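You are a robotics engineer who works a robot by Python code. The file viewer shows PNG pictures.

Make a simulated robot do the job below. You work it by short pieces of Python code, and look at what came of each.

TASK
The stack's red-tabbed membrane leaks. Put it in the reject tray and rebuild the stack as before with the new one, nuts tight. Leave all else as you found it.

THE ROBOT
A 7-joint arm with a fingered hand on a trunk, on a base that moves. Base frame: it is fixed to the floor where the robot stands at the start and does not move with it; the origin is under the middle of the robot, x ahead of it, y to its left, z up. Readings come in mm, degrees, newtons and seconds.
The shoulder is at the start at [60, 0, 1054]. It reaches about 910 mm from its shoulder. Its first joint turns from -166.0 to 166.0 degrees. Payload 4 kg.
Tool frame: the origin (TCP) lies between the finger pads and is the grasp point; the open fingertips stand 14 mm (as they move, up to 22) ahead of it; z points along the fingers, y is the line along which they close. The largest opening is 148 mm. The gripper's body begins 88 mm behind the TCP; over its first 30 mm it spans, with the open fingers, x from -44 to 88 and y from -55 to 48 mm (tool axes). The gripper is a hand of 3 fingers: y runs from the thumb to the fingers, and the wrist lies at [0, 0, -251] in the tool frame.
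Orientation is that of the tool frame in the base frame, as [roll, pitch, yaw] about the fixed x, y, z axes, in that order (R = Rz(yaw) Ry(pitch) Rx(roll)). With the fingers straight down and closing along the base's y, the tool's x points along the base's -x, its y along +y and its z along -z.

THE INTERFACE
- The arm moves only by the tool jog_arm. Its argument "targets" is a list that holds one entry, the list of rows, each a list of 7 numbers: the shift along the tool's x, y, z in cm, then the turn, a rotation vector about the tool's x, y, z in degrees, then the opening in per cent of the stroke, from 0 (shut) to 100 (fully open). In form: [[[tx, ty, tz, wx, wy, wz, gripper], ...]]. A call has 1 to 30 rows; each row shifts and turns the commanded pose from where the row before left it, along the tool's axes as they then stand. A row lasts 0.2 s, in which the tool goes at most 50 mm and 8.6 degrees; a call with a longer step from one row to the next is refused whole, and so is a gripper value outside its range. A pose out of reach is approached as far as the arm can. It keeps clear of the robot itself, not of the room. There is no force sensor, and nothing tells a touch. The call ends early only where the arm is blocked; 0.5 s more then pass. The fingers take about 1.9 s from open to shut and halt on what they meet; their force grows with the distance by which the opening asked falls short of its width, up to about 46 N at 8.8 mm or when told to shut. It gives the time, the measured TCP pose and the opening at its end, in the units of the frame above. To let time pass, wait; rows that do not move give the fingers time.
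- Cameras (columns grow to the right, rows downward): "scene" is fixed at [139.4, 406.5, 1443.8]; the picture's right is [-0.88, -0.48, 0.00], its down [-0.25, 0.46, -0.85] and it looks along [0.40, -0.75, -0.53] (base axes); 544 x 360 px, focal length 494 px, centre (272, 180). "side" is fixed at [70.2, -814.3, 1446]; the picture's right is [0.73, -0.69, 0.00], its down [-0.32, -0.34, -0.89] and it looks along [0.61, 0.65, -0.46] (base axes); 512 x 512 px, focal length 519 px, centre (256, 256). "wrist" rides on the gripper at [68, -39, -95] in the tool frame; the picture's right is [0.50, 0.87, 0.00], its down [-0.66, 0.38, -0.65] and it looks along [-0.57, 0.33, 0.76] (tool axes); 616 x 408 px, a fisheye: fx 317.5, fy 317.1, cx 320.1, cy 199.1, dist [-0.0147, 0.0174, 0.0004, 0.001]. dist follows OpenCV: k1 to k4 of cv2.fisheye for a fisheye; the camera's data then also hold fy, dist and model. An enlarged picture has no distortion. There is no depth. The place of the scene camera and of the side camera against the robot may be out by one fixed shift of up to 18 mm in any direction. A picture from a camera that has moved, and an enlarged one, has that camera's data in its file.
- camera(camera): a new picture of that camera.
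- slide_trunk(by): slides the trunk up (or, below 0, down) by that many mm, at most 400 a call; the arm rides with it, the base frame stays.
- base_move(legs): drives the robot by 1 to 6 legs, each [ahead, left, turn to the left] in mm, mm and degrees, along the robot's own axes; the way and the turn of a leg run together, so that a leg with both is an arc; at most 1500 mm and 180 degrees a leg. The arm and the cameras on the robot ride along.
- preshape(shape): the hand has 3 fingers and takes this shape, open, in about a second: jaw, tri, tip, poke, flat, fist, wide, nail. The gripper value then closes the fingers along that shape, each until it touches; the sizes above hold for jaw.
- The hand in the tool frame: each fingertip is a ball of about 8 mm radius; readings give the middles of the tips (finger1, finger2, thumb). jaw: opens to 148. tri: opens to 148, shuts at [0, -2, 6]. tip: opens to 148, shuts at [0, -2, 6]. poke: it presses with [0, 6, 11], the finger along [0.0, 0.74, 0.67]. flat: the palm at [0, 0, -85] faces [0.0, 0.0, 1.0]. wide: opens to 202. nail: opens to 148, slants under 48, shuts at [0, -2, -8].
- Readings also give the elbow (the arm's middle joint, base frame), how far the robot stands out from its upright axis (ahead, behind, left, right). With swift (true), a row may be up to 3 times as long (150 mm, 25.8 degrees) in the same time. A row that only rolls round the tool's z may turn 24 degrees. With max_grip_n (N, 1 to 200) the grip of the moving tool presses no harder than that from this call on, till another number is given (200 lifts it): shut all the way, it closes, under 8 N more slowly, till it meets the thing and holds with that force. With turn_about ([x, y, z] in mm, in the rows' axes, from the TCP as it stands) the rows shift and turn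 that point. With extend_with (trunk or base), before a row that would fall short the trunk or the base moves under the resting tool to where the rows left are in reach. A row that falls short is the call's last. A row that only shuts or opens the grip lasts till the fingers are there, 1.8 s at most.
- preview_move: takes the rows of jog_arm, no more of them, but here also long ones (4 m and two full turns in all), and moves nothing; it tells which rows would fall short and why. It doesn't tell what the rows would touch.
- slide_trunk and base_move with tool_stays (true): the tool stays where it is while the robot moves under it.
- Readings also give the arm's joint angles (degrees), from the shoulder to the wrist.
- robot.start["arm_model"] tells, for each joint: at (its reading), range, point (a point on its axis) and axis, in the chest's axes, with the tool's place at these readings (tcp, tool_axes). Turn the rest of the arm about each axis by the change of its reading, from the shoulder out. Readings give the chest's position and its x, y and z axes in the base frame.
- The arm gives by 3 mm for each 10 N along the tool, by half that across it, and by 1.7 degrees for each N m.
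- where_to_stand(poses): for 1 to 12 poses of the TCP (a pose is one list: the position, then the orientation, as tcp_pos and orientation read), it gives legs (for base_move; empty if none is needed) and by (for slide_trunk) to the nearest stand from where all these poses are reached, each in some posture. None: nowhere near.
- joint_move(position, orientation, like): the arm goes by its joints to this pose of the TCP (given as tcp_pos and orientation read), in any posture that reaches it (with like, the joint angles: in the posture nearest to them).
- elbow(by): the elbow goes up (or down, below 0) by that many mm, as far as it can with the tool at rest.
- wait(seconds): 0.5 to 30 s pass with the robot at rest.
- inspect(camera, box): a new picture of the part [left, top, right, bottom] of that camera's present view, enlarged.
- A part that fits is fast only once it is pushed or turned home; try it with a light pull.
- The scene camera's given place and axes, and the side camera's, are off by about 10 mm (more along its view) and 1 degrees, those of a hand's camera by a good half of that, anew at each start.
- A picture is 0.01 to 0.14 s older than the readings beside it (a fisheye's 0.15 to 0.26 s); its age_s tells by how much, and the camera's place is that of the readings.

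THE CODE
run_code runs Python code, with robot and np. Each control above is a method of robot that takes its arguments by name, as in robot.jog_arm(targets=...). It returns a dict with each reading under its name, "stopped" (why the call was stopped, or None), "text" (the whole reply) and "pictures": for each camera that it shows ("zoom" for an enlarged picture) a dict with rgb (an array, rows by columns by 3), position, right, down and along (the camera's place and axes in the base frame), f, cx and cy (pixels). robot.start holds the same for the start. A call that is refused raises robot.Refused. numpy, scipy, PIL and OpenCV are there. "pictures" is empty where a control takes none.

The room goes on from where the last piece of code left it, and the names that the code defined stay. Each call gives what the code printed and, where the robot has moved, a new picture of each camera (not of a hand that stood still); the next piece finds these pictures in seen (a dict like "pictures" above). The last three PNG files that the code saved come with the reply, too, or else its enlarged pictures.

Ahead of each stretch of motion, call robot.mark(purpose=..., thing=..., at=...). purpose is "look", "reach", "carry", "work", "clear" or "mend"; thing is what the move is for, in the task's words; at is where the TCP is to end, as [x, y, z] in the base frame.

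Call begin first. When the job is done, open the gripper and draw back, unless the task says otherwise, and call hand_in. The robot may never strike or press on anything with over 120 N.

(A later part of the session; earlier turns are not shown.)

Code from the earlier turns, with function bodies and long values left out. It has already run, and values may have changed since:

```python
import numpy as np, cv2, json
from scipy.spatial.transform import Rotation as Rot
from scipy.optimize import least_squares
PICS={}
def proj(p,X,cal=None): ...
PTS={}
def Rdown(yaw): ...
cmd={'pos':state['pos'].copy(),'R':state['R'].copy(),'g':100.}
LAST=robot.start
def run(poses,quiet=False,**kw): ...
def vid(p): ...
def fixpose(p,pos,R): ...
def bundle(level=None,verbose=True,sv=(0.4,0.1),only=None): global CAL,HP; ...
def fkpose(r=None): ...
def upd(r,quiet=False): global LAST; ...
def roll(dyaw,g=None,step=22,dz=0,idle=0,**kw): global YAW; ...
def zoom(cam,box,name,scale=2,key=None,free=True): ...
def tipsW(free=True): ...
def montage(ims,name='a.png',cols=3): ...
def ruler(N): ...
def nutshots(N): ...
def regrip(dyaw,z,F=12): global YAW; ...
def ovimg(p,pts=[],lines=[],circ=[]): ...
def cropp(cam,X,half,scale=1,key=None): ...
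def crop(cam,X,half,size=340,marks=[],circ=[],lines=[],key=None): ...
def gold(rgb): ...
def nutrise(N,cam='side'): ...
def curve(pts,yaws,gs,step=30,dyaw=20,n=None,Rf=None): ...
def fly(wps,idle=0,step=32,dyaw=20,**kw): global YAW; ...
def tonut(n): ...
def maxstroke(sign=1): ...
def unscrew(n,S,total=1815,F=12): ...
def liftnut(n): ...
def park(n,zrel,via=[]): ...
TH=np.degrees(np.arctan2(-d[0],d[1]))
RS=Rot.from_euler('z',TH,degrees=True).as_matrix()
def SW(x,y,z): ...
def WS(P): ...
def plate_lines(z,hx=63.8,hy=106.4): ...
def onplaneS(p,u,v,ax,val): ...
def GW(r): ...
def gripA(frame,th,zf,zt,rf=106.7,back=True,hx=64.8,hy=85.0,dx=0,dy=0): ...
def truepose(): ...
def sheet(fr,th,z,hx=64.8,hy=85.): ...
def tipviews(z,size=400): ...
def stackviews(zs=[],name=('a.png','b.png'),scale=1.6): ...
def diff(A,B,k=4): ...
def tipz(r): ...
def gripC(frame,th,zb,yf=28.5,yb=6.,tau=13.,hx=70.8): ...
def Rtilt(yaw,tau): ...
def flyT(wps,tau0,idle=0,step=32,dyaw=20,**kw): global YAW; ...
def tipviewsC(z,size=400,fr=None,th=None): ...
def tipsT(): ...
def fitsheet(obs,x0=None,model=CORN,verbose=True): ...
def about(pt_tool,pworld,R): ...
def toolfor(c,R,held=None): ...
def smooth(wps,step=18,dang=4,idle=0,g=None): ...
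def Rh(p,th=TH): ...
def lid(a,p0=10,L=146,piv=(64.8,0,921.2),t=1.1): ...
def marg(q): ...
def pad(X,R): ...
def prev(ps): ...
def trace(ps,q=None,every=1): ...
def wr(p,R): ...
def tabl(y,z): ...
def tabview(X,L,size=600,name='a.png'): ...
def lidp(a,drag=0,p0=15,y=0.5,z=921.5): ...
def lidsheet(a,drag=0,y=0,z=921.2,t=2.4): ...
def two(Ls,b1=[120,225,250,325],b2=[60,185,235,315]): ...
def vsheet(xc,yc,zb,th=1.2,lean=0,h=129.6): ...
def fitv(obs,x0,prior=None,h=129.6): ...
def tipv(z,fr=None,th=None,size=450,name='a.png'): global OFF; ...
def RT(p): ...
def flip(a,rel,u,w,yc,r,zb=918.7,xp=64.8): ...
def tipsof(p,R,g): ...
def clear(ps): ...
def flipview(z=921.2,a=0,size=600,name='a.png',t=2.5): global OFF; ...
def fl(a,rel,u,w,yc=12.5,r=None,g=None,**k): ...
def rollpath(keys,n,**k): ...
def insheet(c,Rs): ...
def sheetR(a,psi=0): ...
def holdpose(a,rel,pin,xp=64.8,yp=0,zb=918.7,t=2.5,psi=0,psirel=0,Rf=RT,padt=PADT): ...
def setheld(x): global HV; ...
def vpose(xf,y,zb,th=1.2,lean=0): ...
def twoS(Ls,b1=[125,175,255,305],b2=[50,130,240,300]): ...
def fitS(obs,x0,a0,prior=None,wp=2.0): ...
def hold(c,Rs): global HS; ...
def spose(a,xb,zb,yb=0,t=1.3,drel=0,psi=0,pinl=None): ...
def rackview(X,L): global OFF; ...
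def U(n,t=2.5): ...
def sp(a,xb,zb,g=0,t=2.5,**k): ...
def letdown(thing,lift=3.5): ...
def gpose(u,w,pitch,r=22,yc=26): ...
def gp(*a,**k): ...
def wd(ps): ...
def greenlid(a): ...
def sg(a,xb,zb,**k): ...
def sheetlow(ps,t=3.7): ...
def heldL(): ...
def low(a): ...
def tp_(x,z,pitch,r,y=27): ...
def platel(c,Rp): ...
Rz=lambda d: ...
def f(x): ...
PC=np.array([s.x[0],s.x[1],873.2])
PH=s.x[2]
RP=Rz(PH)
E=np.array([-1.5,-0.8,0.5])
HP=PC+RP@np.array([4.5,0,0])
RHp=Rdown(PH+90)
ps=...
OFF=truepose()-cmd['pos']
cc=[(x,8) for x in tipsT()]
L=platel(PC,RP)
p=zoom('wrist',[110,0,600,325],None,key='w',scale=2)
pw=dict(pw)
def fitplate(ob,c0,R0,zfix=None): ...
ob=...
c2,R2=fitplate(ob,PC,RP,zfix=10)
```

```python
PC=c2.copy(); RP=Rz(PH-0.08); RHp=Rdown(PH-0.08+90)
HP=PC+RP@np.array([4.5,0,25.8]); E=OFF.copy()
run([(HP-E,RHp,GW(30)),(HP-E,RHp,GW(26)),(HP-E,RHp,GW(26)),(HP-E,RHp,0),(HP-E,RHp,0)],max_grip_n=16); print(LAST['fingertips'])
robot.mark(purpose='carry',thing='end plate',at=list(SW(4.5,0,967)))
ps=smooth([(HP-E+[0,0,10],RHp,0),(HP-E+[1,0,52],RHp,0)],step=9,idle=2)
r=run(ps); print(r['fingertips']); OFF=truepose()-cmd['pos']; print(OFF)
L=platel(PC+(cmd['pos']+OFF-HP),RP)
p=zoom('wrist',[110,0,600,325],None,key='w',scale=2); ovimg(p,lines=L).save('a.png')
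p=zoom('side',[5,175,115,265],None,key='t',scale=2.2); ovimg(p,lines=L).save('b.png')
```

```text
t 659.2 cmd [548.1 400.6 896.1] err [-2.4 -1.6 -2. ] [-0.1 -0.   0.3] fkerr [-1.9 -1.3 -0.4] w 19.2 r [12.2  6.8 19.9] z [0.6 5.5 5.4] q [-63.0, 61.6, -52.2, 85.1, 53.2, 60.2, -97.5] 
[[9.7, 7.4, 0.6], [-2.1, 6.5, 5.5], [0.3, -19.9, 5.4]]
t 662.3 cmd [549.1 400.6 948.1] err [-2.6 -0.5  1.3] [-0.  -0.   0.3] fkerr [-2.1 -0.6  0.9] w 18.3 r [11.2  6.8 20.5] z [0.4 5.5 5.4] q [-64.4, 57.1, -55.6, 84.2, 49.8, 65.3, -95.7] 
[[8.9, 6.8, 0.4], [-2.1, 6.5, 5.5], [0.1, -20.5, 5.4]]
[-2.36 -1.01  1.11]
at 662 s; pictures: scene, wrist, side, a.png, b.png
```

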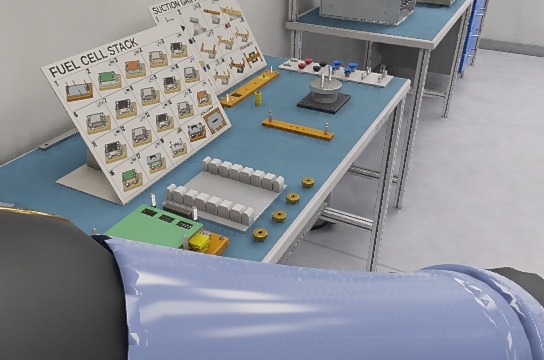

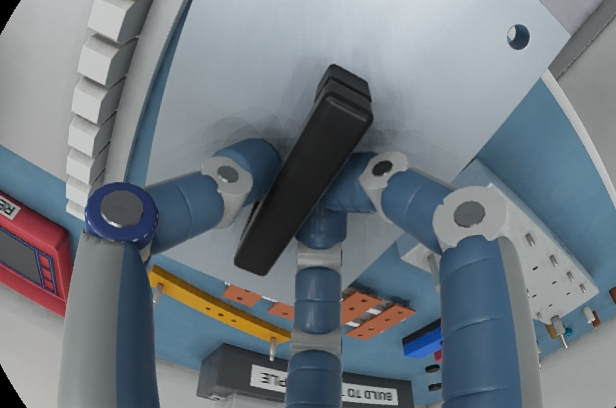

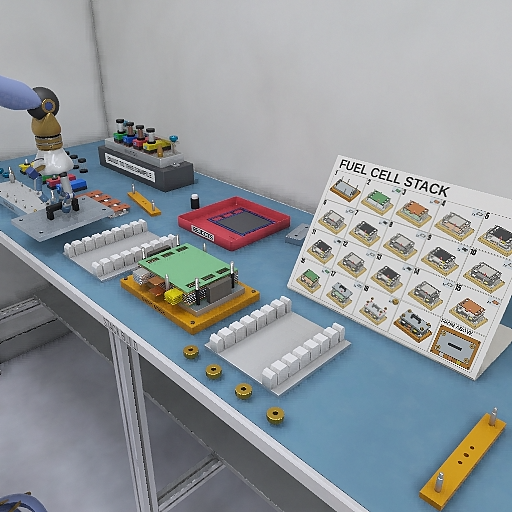

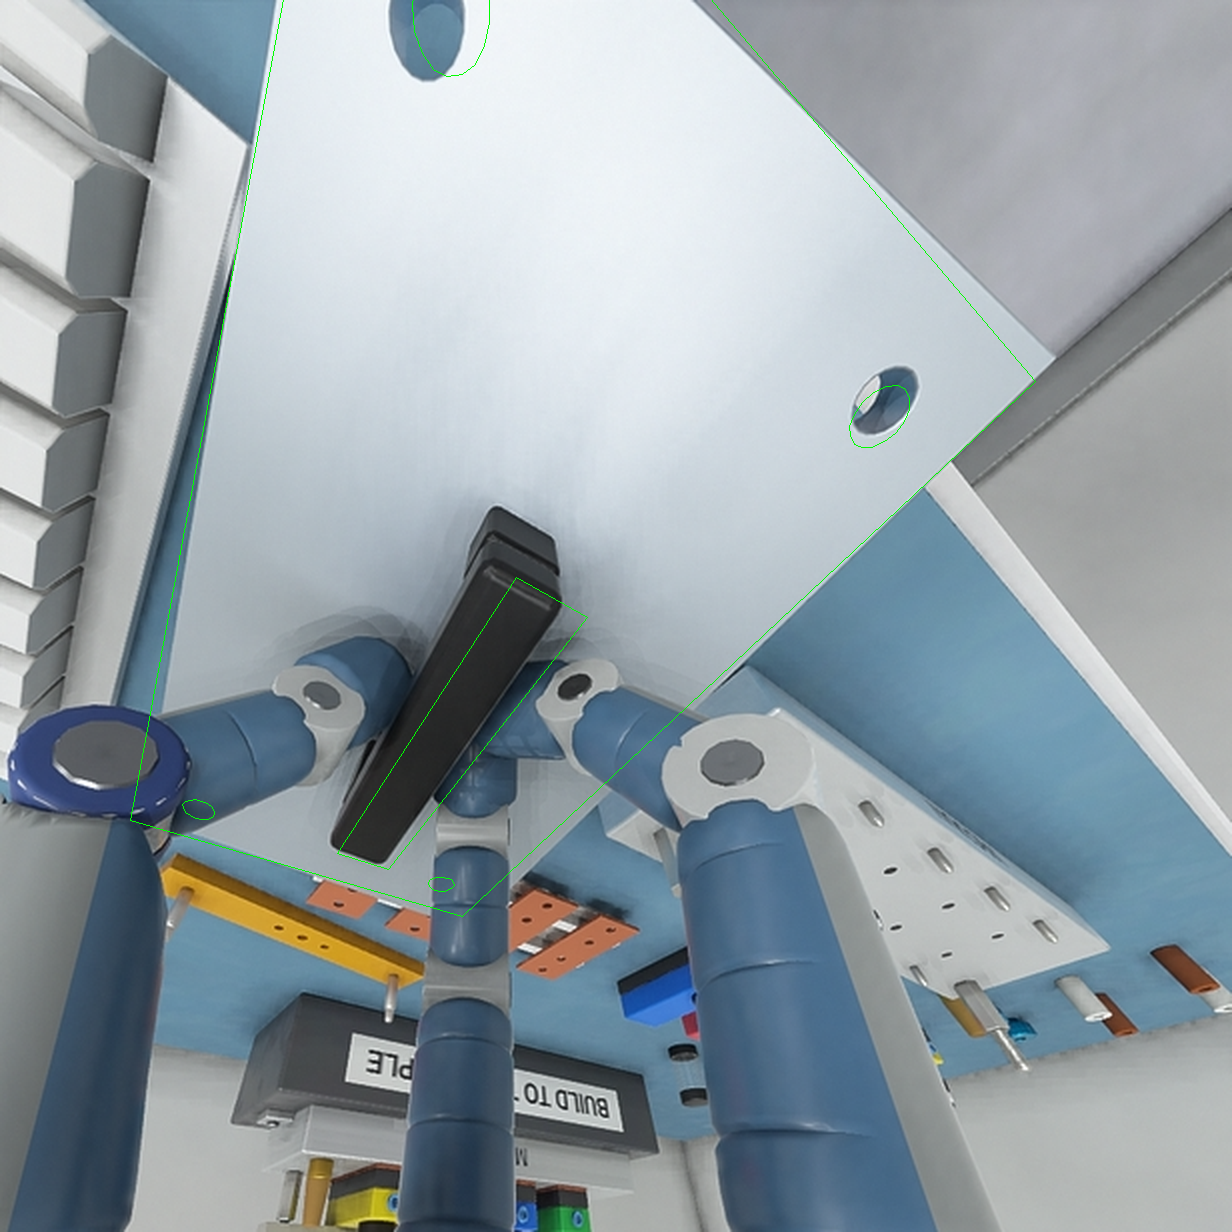

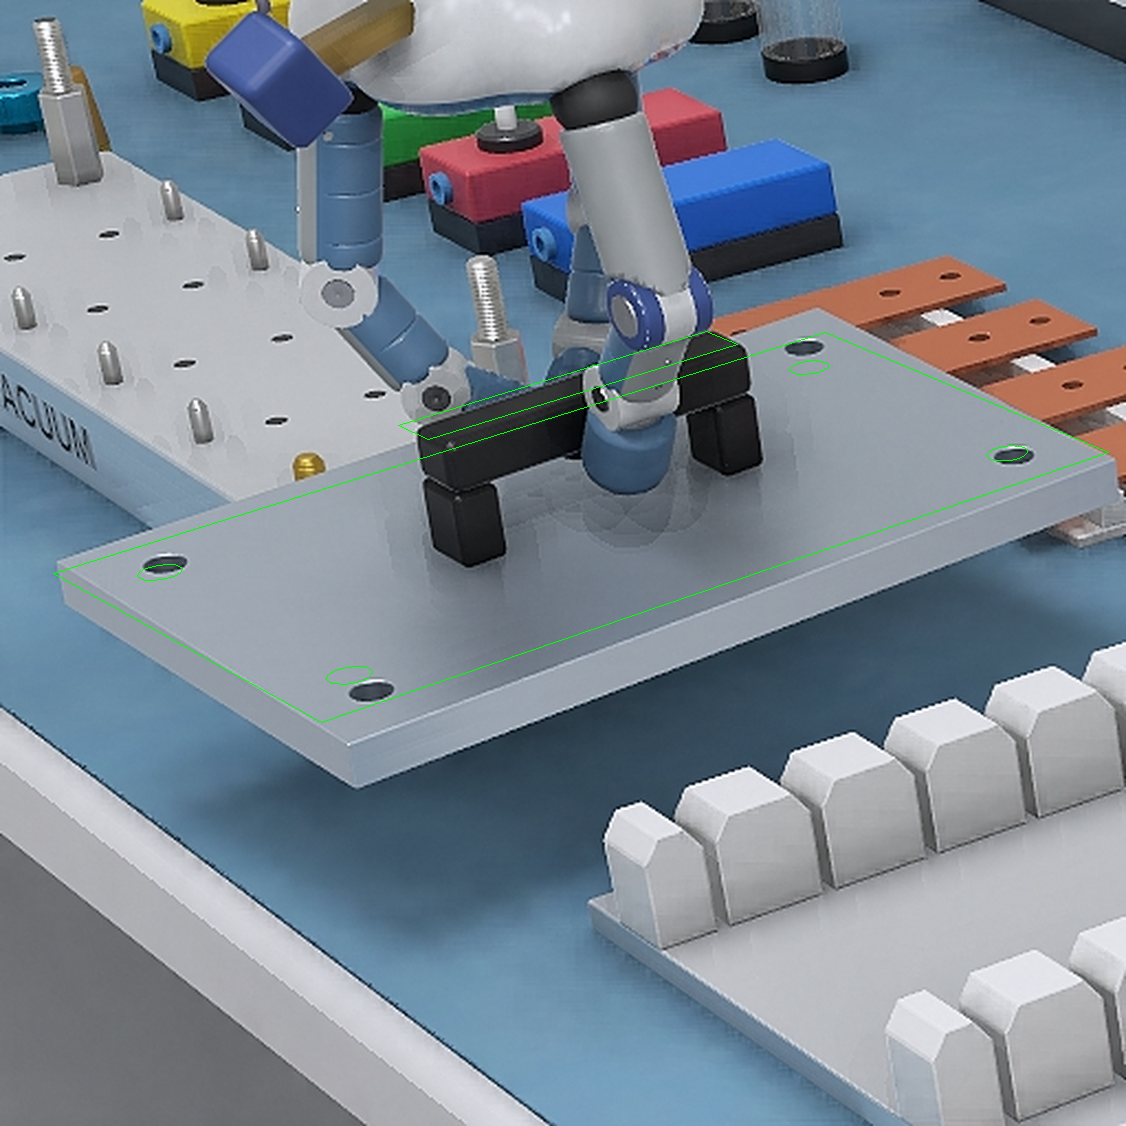

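```python
c0=PC+(cmd['pos']+OFF-HP)
ob=[('t',(45,89.3,0),164,564),('t',(-45,89.3,0),371,690),('t',(45,-89.3,0),804,347),('t',(-45,-89.3,0),1013,455),('t',(64,106.5,0),57,563),('t',(-64,106.5,0),352,743),('t',(64,-106.5,0),815,310),('t',(-64,-106.5,0),1113,456),('t',(-64,106.5,-12),358,789)]
c3,R3=fitplate(ob,c0,RP)
def f(x):
    return np.concatenate([proj(PICS['w'],x+R3@np.array(m,float))[0]-[u,v] for m,u,v in [((45,89.3,0),885,400),((-45,89.3,0),427,20),((64,106.5,0),1056,357),((7,41.5,33.8),559,600),((-7,-41.5,33.8),332,849)]])
s=least_squares(f,c0); print(s.x-c0,np.round(s.fun,1)); c4=s.x
def holdP(c,Rp):
    global HPl
    tp=truepose(); HPl=(cmd['R'].T@(c-tp),cmd['R'].T@Rp); print('in hand',np.round(HPl[0],1),'E',np.round(tp-cmd['pos'],1))
holdP(c4,R3)
def pp(c,Rp,g=0):
    Rt=Rp@HPl[1].T; return c-Rt@HPl[0]-E,Rt,g
E=np.array([-1.5,-1.0,0.5])
ps=smooth([pp(np.array([552,375,955.]),Rz(90)),pp(np.array([575,250,990.]),Rz(62)),pp(np.array([600,70,992.]),Rz(17)),pp(SW(0,12,985),Rz(TH+1)),pp(SW(0,0,974),RS)],step=20,dang=4.5,idle=3)
print(len(ps),wd(ps),prev(ps)); q=trace(ps,every=4)
for p,R,g in ps[::2]:
    c=p+E+R@HPl[0]; Rp=R@HPl[1]; print(np.round(c),min((c+Rp@np.array([x,y,-12]))[2] for x in (-64,64) for y in (-106.5,106.5)).round(0), min((c+Rp@np.array([x,y,-12]))[1] for x in (-64,64) for y in (-106.5,106.5)).round(0))
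```

```text
c [549.4 396.1 923.4] d [ 0.8 -2.3 -0.1] rot [-0.59 -4.29  1.79] res [ 1.8  1.1  1.5 -0.3 -1.8  1.4 -0.4 -0.6 -0.5 -0.4 -2.3 -0.1  0.1 -1.7
  1.6  0.9  0.2 -0.3]
[-0.07 -0.89  0.03] [-2.4 -0.5 -2.3  0.2 -1.4 -1.8  8.   1.1 -2.5  1.2]
in hand [ 0.2 -5.4 25.8] E [-2.4 -1.   1.1]
35 (537, 581) every row is in reach
fingertips at the last pose, as now bent (base frame): [[624.0, -36.0, 998.0], [622.0, -47.0, 994.0], [596.0, -44.0, 995.0]]
0 [550. 399. 952.] [-64.  58. -56.  83.  49.  66. -94.] 0.0
4 [559. 364. 991.] [-63.  57. -62.  81.  46.  73. -84.] 0.0
8 [ 573.  298. 1011.] [-59.  55. -65.  83.  47.  75. -79.] 0.0
12 [ 585.  232. 1015.] [-53.  56. -68.  85.  48.  77. -73.] 0.0
16 [ 595.  171. 1016.] [-46.  57. -70.  84.  50.  79. -65.] 0.0
20 [ 604.  109. 1017.] [-38.  59. -71.  82.  52.  81. -57.] 0.0
24 [ 612.   43. 1016.] [-29.  61. -72.  78.  54.  84. -51.] 0.0
28 [ 617.  -25. 1011.] [-19.  64. -71.  72.  56.  86. -47.] 0.0
32 [617. -44. 999.] [-16.  65. -70.  70.  57.  85. -47.] 0.0
34 [617. -44. 999.] [-16.  65. -70.  70.  57.  85. -47.] 0.0
[548. 393. 926.] 909.0 318.0
[551. 379. 951.] 938.0 313.0
[556. 356. 966.] 954.0 283.0
[562. 325. 978.] 965.0 240.0
[568. 290. 986.] 974.0 194.0
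[574. 256. 990.] 978.0 151.0
[579. 225. 991.] 979.0 113.0
[583. 195. 991.] 979.0 77.0
[588. 166. 991.] 979.0 43.0
[592. 136. 992.] 980.0 12.0
[596. 106. 992.] 980.0 -18.0
[599.  75. 992.] 980.0 -46.0
[603.  41. 992.] 980.0 -76.0
[606.   6. 990.] 978.0 -107.0
[608. -25. 986.] 974.0 -135.0
[609. -43. 976.] 964.0 -150.0
[609. -44. 974.] 962.0 -152.0
[609. -44. 974.] 962.0 -152.0
at 662 s; pictures: scene, wrist, side
```

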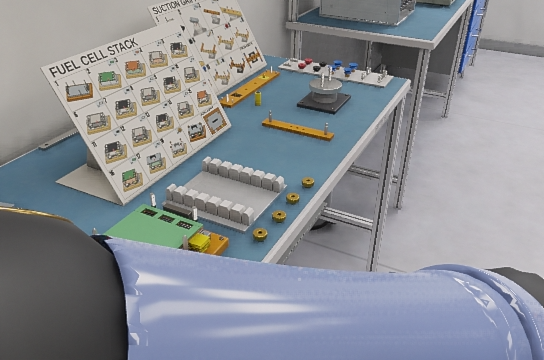

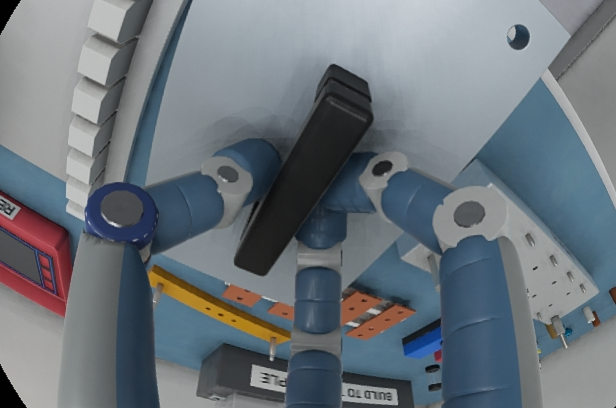

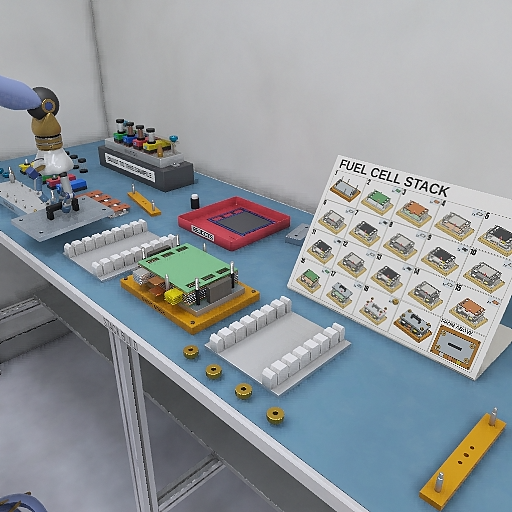

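```python
ps=smooth([pp(np.array([552,375,955.]),Rz(90)),pp(np.array([575,250,988.]),Rz(62)),pp(np.array([600,70,989.]),Rz(17)),pp(SW(0,12,983),Rz(TH+1)),pp(SW(0,0,974),RS)],step=25,dang=5.4,idle=2)
print(len(ps))
r=run(ps); print(r['fingertips']); OFF=truepose()-cmd['pos']; print(OFF)
def plateviews():
    global OFF
    tp=truepose(); OFF=tp-cmd['pos']; c=tp+cmd['R']@HPl[0]; Rp=cmd['R']@HPl[1]; L=platel(c,Rp)
    twoS(L,[128,210,258,320],[50,180,225,310])
    p=zoom('wrist',[110,0,600,325],None,key='w',scale=2); ovimg(p,lines=L).save('c.png'); return c,Rp
c,Rp=plateviews()
```

```text
29
t 668.2 cmd [617.5 -43.8 998.8] err [-0.6 -1.2  0.8] [0.2 0.1 0.2] fkerr [-0.6 -1.9  0.1] w 18.4 r [10.7  6.8 20.5] z [1.2 5.5 5.4] q [-15.6, 65.1, -70.3, 70.4, 56.9, 85.0, -47.0] 
[[8.6, 6.4, 1.2], [-2.1, 6.5, 5.5], [0.1, -20.5, 5.4]]
[-0.32 -1.66  0.21]
at 668 s; pictures: scene, wrist, side, a.png, b.png, c.png
```

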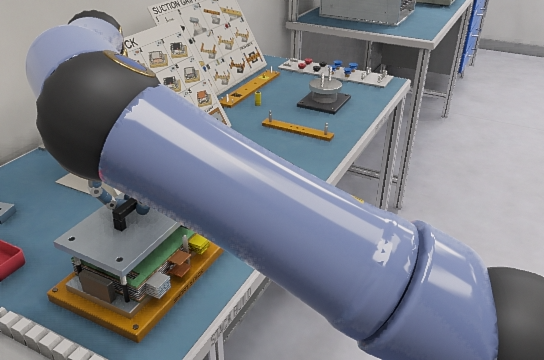

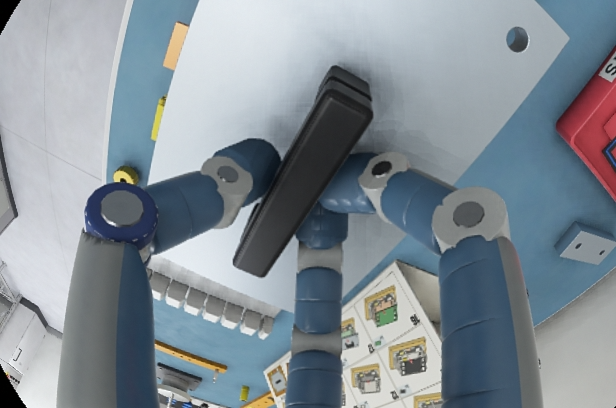

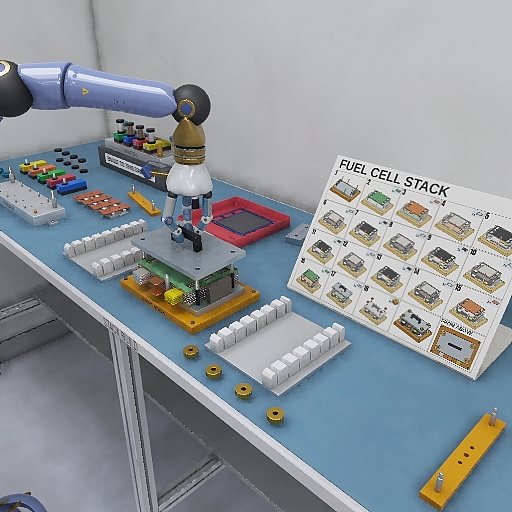

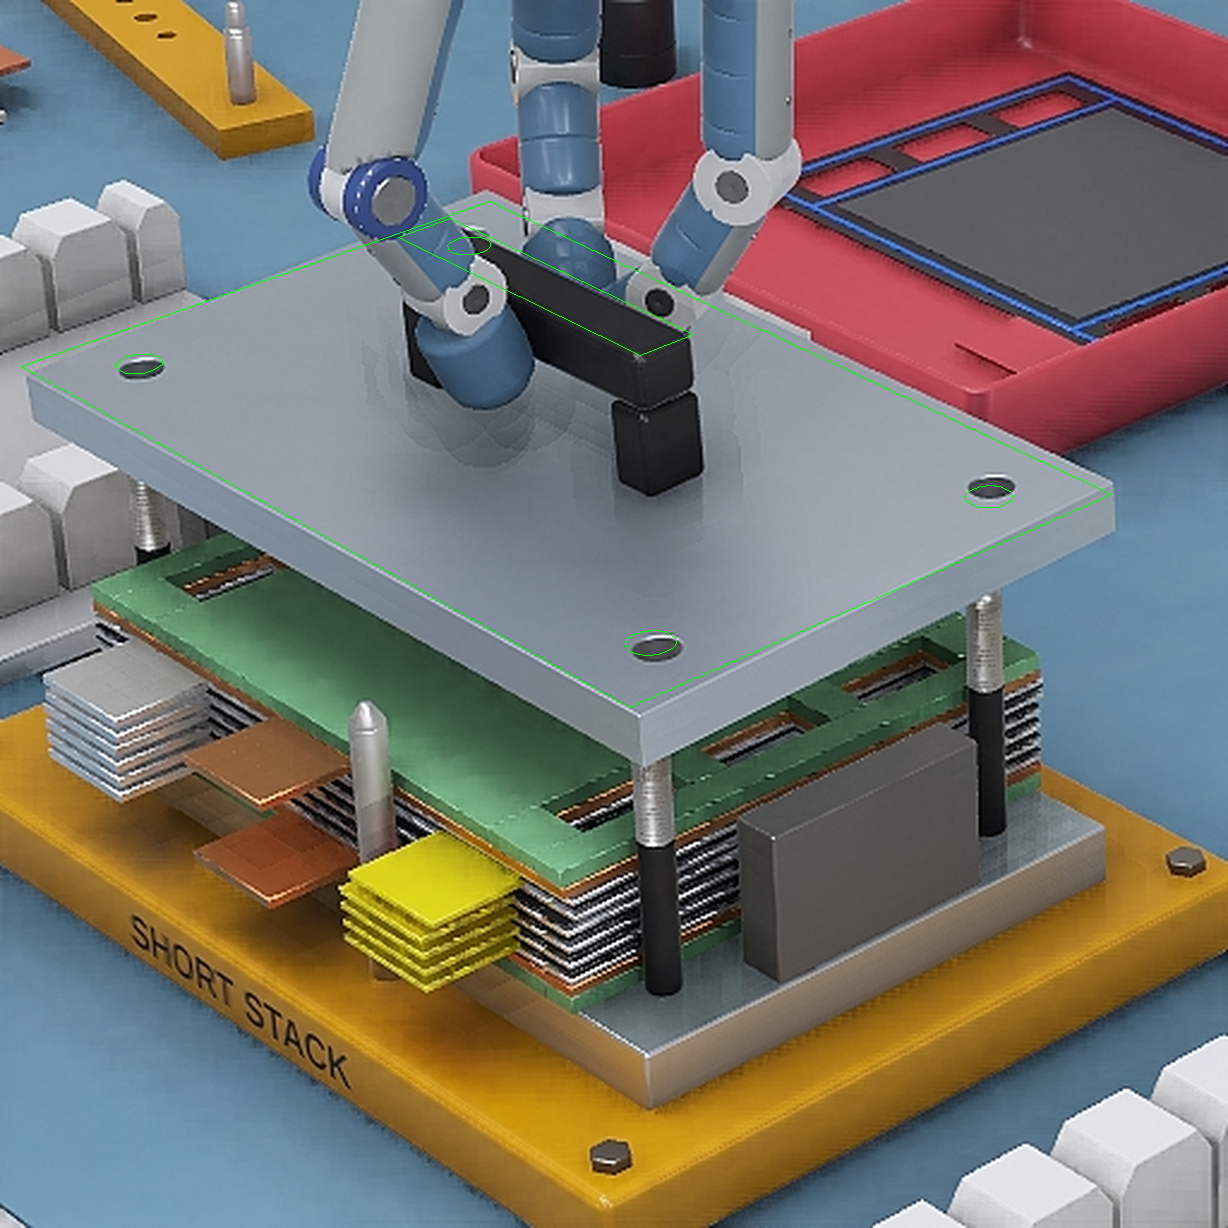

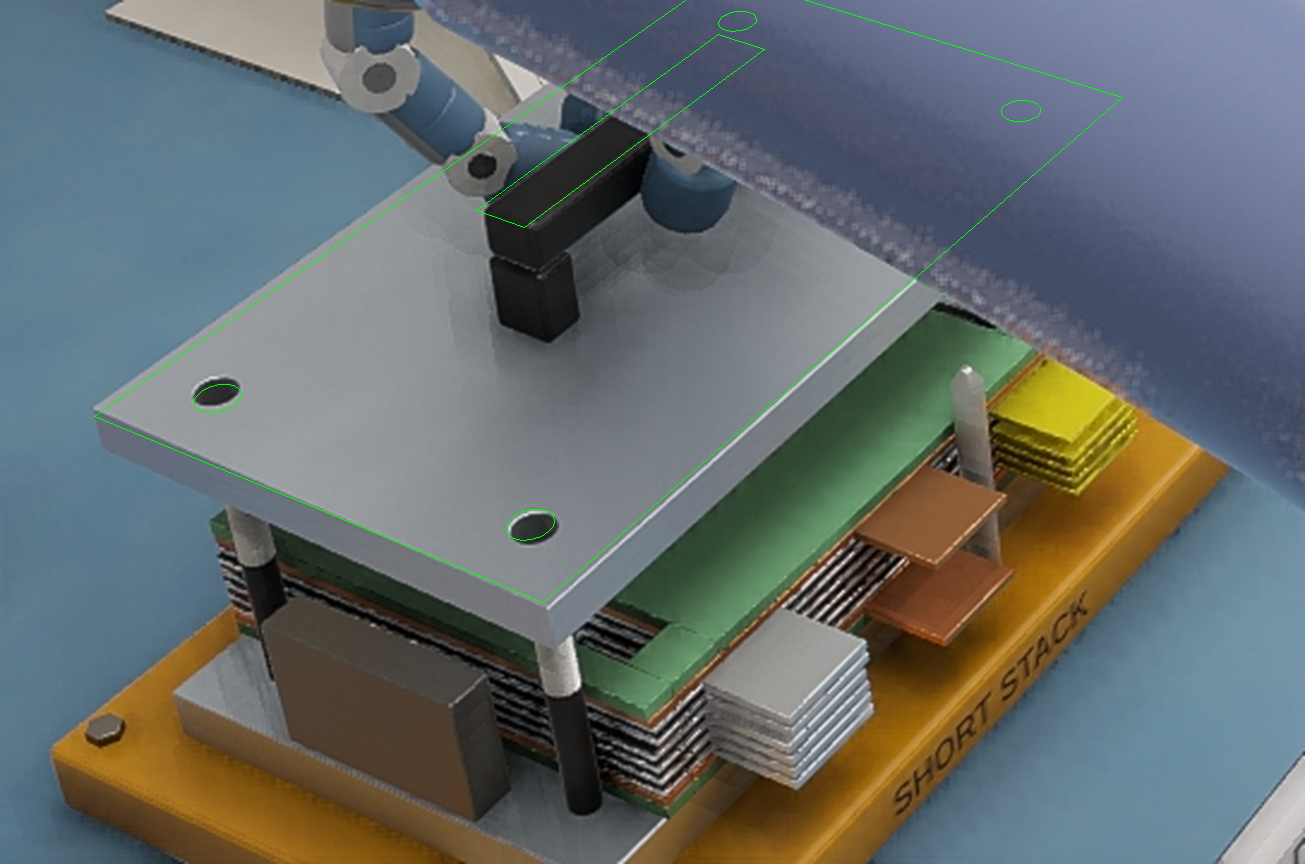

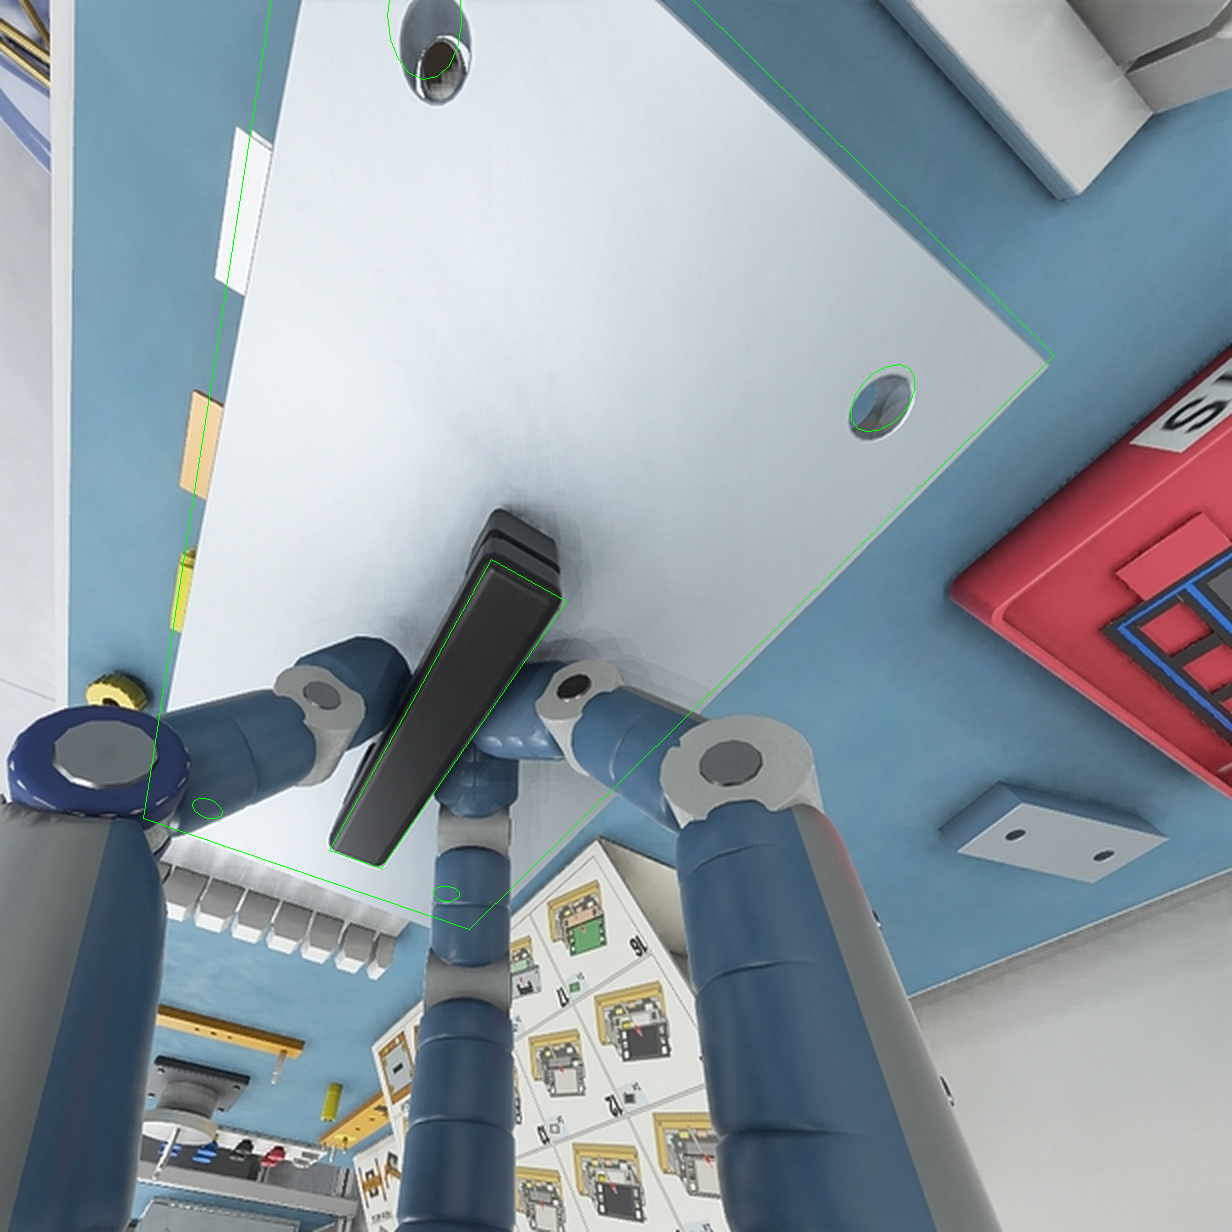

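```python
ob=[('t',(-45,89.3,0),141,367),('t',(-45,-89.3,0),657,647),('t',(45,-89.3,0),991,488),('t',(-64,106.5,0),26,371),('t',(-64,-106.5,0),641,714),('t',(64,-106.5,0),1113,483),('t',(64,106.5,0),489,192),('t2',(45,89.3,0),216,391),('t2',(-45,89.3,0),533,526),('t2',(64,106.5,0),93,410),('t2',(-64,106.5,0),549,609)]
c,Rp=fitplate(ob,SW(0,0,974),RS); holdP(c,Rp)
def holes(c,Rp): print([np.round(WS(c+Rp@np.array([x,y,-12]))-[x,y,0],1).tolist() for x in (-45,45) for y in (-89.3,89.3)])
holes(c,Rp)
print({k:np.round(WS(v),1) for k,v in PTS.items()})
rods=[[SW(x+4*np.cos(t),y+4*np.sin(t),z) for t in np.linspace(0,2*np.pi,17)] for x in (-45,45) for y in (-89.3,89.3) for z in (935,945)]
ovimg('t',lines=platel(c,Rp)+rods).save('a.png'); ovimg('t2',lines=platel(c,Rp)+rods).save('b.png')
rt=[[SW(-45+r_*np.cos(t),89.3+r_*np.sin(t),z) for t in np.linspace(0,2*np.pi,17)] for r_,z in ((2.8,952.5),(4,951))]
montage([crop('wrist',c+Rp@np.array([-45,89.3,0]),22,700,lines=platel(c,Rp)+rt)],'c.png',cols=1)
```

```text
c [610.4 -45.2 974.1] d [ 1.7 -0.9  0.1] rot [ 0.08 -1.71  0.41] res [-0.   1.4  0.7 -0.1  1.6  0.1 -2.3  2.1 -3.  -0.2  2.5  0.1 -1.2  0.1
 -0.1  1.3  0.   0.4 -1.2 -1.4 -1.4 -3. ]
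in hand [-0.  -4.8 25.4] E [-0.3 -1.7  0.2]
[[2.7, -1.2, 960.6], [1.5, -1.2, 960.8], [2.7, -0.6, 963.3], [1.4, -0.6, 963.5]]
{'bBR': array([  78.9, -114.8,  882.4]), 'bFL': array([-80.3, 114.4, 882.4]), 'bFR': array([ -79.9, -114.6,  882.3]), 'cFL': array([-88.7,  13.6, 922.8]), 'cFR': array([-88.7, -14. , 922.9]), 'eBR': array([  63.7, -106.2,  940.7]), 'eFL': array([-63.7, 106.1, 940.7]), 'eFR': array([ -63.6, -106.7,  940.6]), 'gFL': array([-88.7,  68.3, 920.9]), 'gFR': array([-88.6,  40.7, 921. ]), 'lFL': array([-63.6, 105.7, 893.2]), 'lFR': array([ -63.8, -106.7,  893.8]), 'nBL': array([ 45.1,  89.6, 956. ]), 'nBR': array([ 45. , -89.3, 955.9]), 'nFL': array([-45.1,  89.2, 956. ]), 'nFR': array([-45. , -89.5, 955.9]), 'pB': array([ 68.6,  27.6, 944.8]), 'pF': array([-69.5, -27.3, 944.9]), 'rBL': array([-65.4, -41.6, 918.8]), 'rBR': array([-66.1, -69.2, 918.6]), 'rFL': array([-88.7, -41.4, 918.2]), 'rFR': array([-88.9, -68.8, 918.4]), 'kFL': array([ -96.5, -168.4,  867.4]), 'kFR': array([ -96. , -350.7,  867.3]), 'mTL': array([  24.7, -174.6,  997.1]), 'mTR': array([  25.1, -343.3,  997. ]), 'tTL': array([  24.1, -300.7, 1021.8]), 'tTR': array([  24.3, -328.1, 1021.9]), 'qFR': array([-110. ,  168.3,  867.3]), 'yFL': array([184.1, 284.5, 904. ]), 'yFR': array([  90.3,  -32.8, 1002.2]), 'zFL': array([-89.1, 122.7, 861.1]), 'zFR': array([ -88.4, -123.3,  861.3])}
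Traceback (most recent call last):
  File "code29", line 17, in crop
    p=cropp(cam,X,half,key=key); im=ovimg(p,marks,lines,circ)
  File "code29", line 15, in cropp
    return zoom(cam,[max(0,u-hw),max(0,v-half),min(W,u+hw),min(H,v+half)],None,scale=scale,key=key)
  File "code25", line 5, in zoom
    p=_zoom(cam,box,name,scale,key)
  File "code6", line 7, in zoom
    r=robot.inspect(camera=cam,box=[int(b) for b in box]); p=dict(r['pictures']['zoom'])
Refused: -81 is not a number from 0 to 408
at 668 s; pictures: a.png, b.png
```

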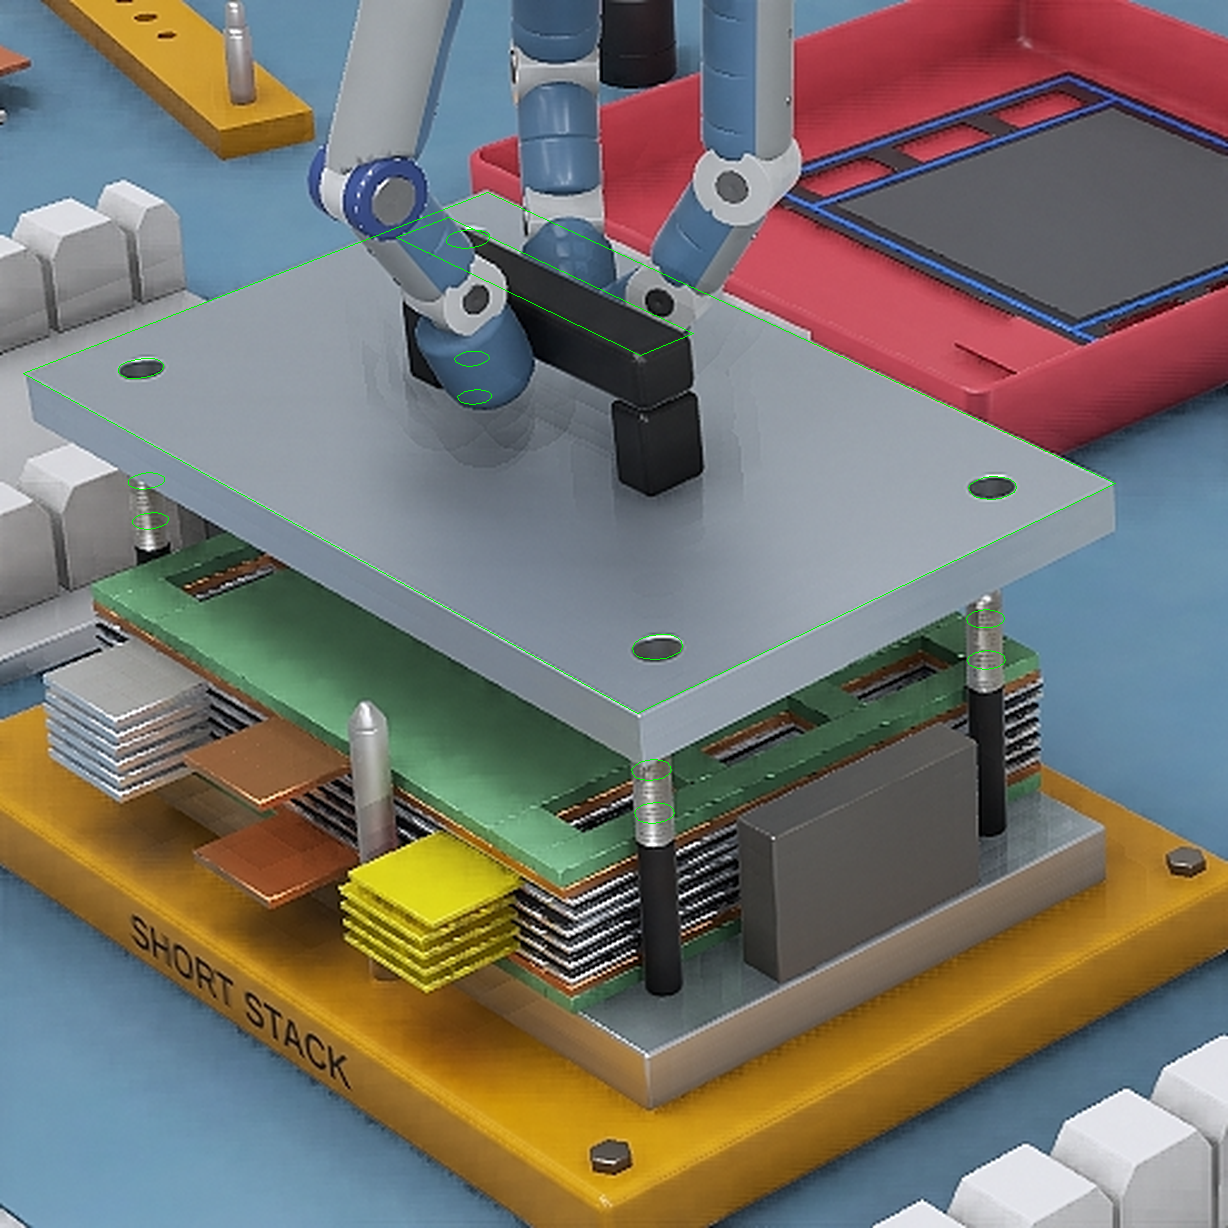

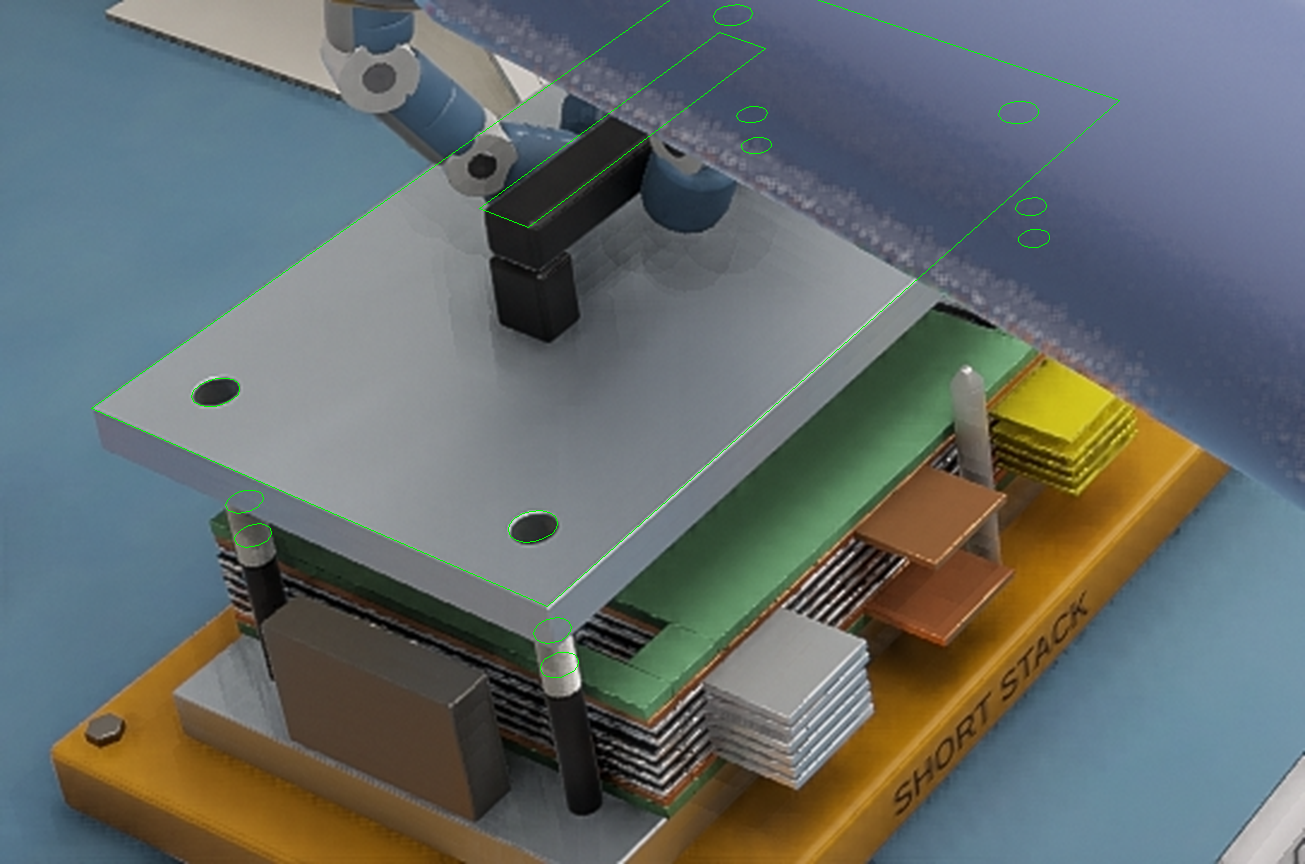

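```python
E=truepose()-cmd['pos']; Rt_=RS@Rot.from_euler('y',-0.3,degrees=True).as_matrix()
ps=smooth([pp(SW(0,0,967.5),Rt_)],step=2.5,dang=1,idle=3); print(len(ps))
r=run(ps); print(r['fingertips'],truepose()-cmd['pos'])
c,Rp=plateviews(); holes(c,Rp)
```

```text
8
t 669.9 cmd [616.4 -43.  992. ] err [-1.8 -1.3 -1.2] [-0.1 -0.1  0.2] fkerr [-0.8 -0.5  0.8] w 18.5 r [10.7  6.8 20.5] z [1.2 5.5 5.4] q [-15.6, 66.0, -69.9, 69.9, 56.3, 85.2, -46.0] 
[[8.6, 6.4, 1.2], [-2.1, 6.5, 5.5], [0.1, -20.5, 5.4]] [-1.55 -1.03 -0.45]
[[-1.2, 0.6, 954.6], [-1.2, 0.6, 954.6], [-1.2, 0.6, 955.1], [-1.2, 0.6, 955.1]]
at 670 s; pictures: scene, wrist, side, a.png, b.png, c.png
```

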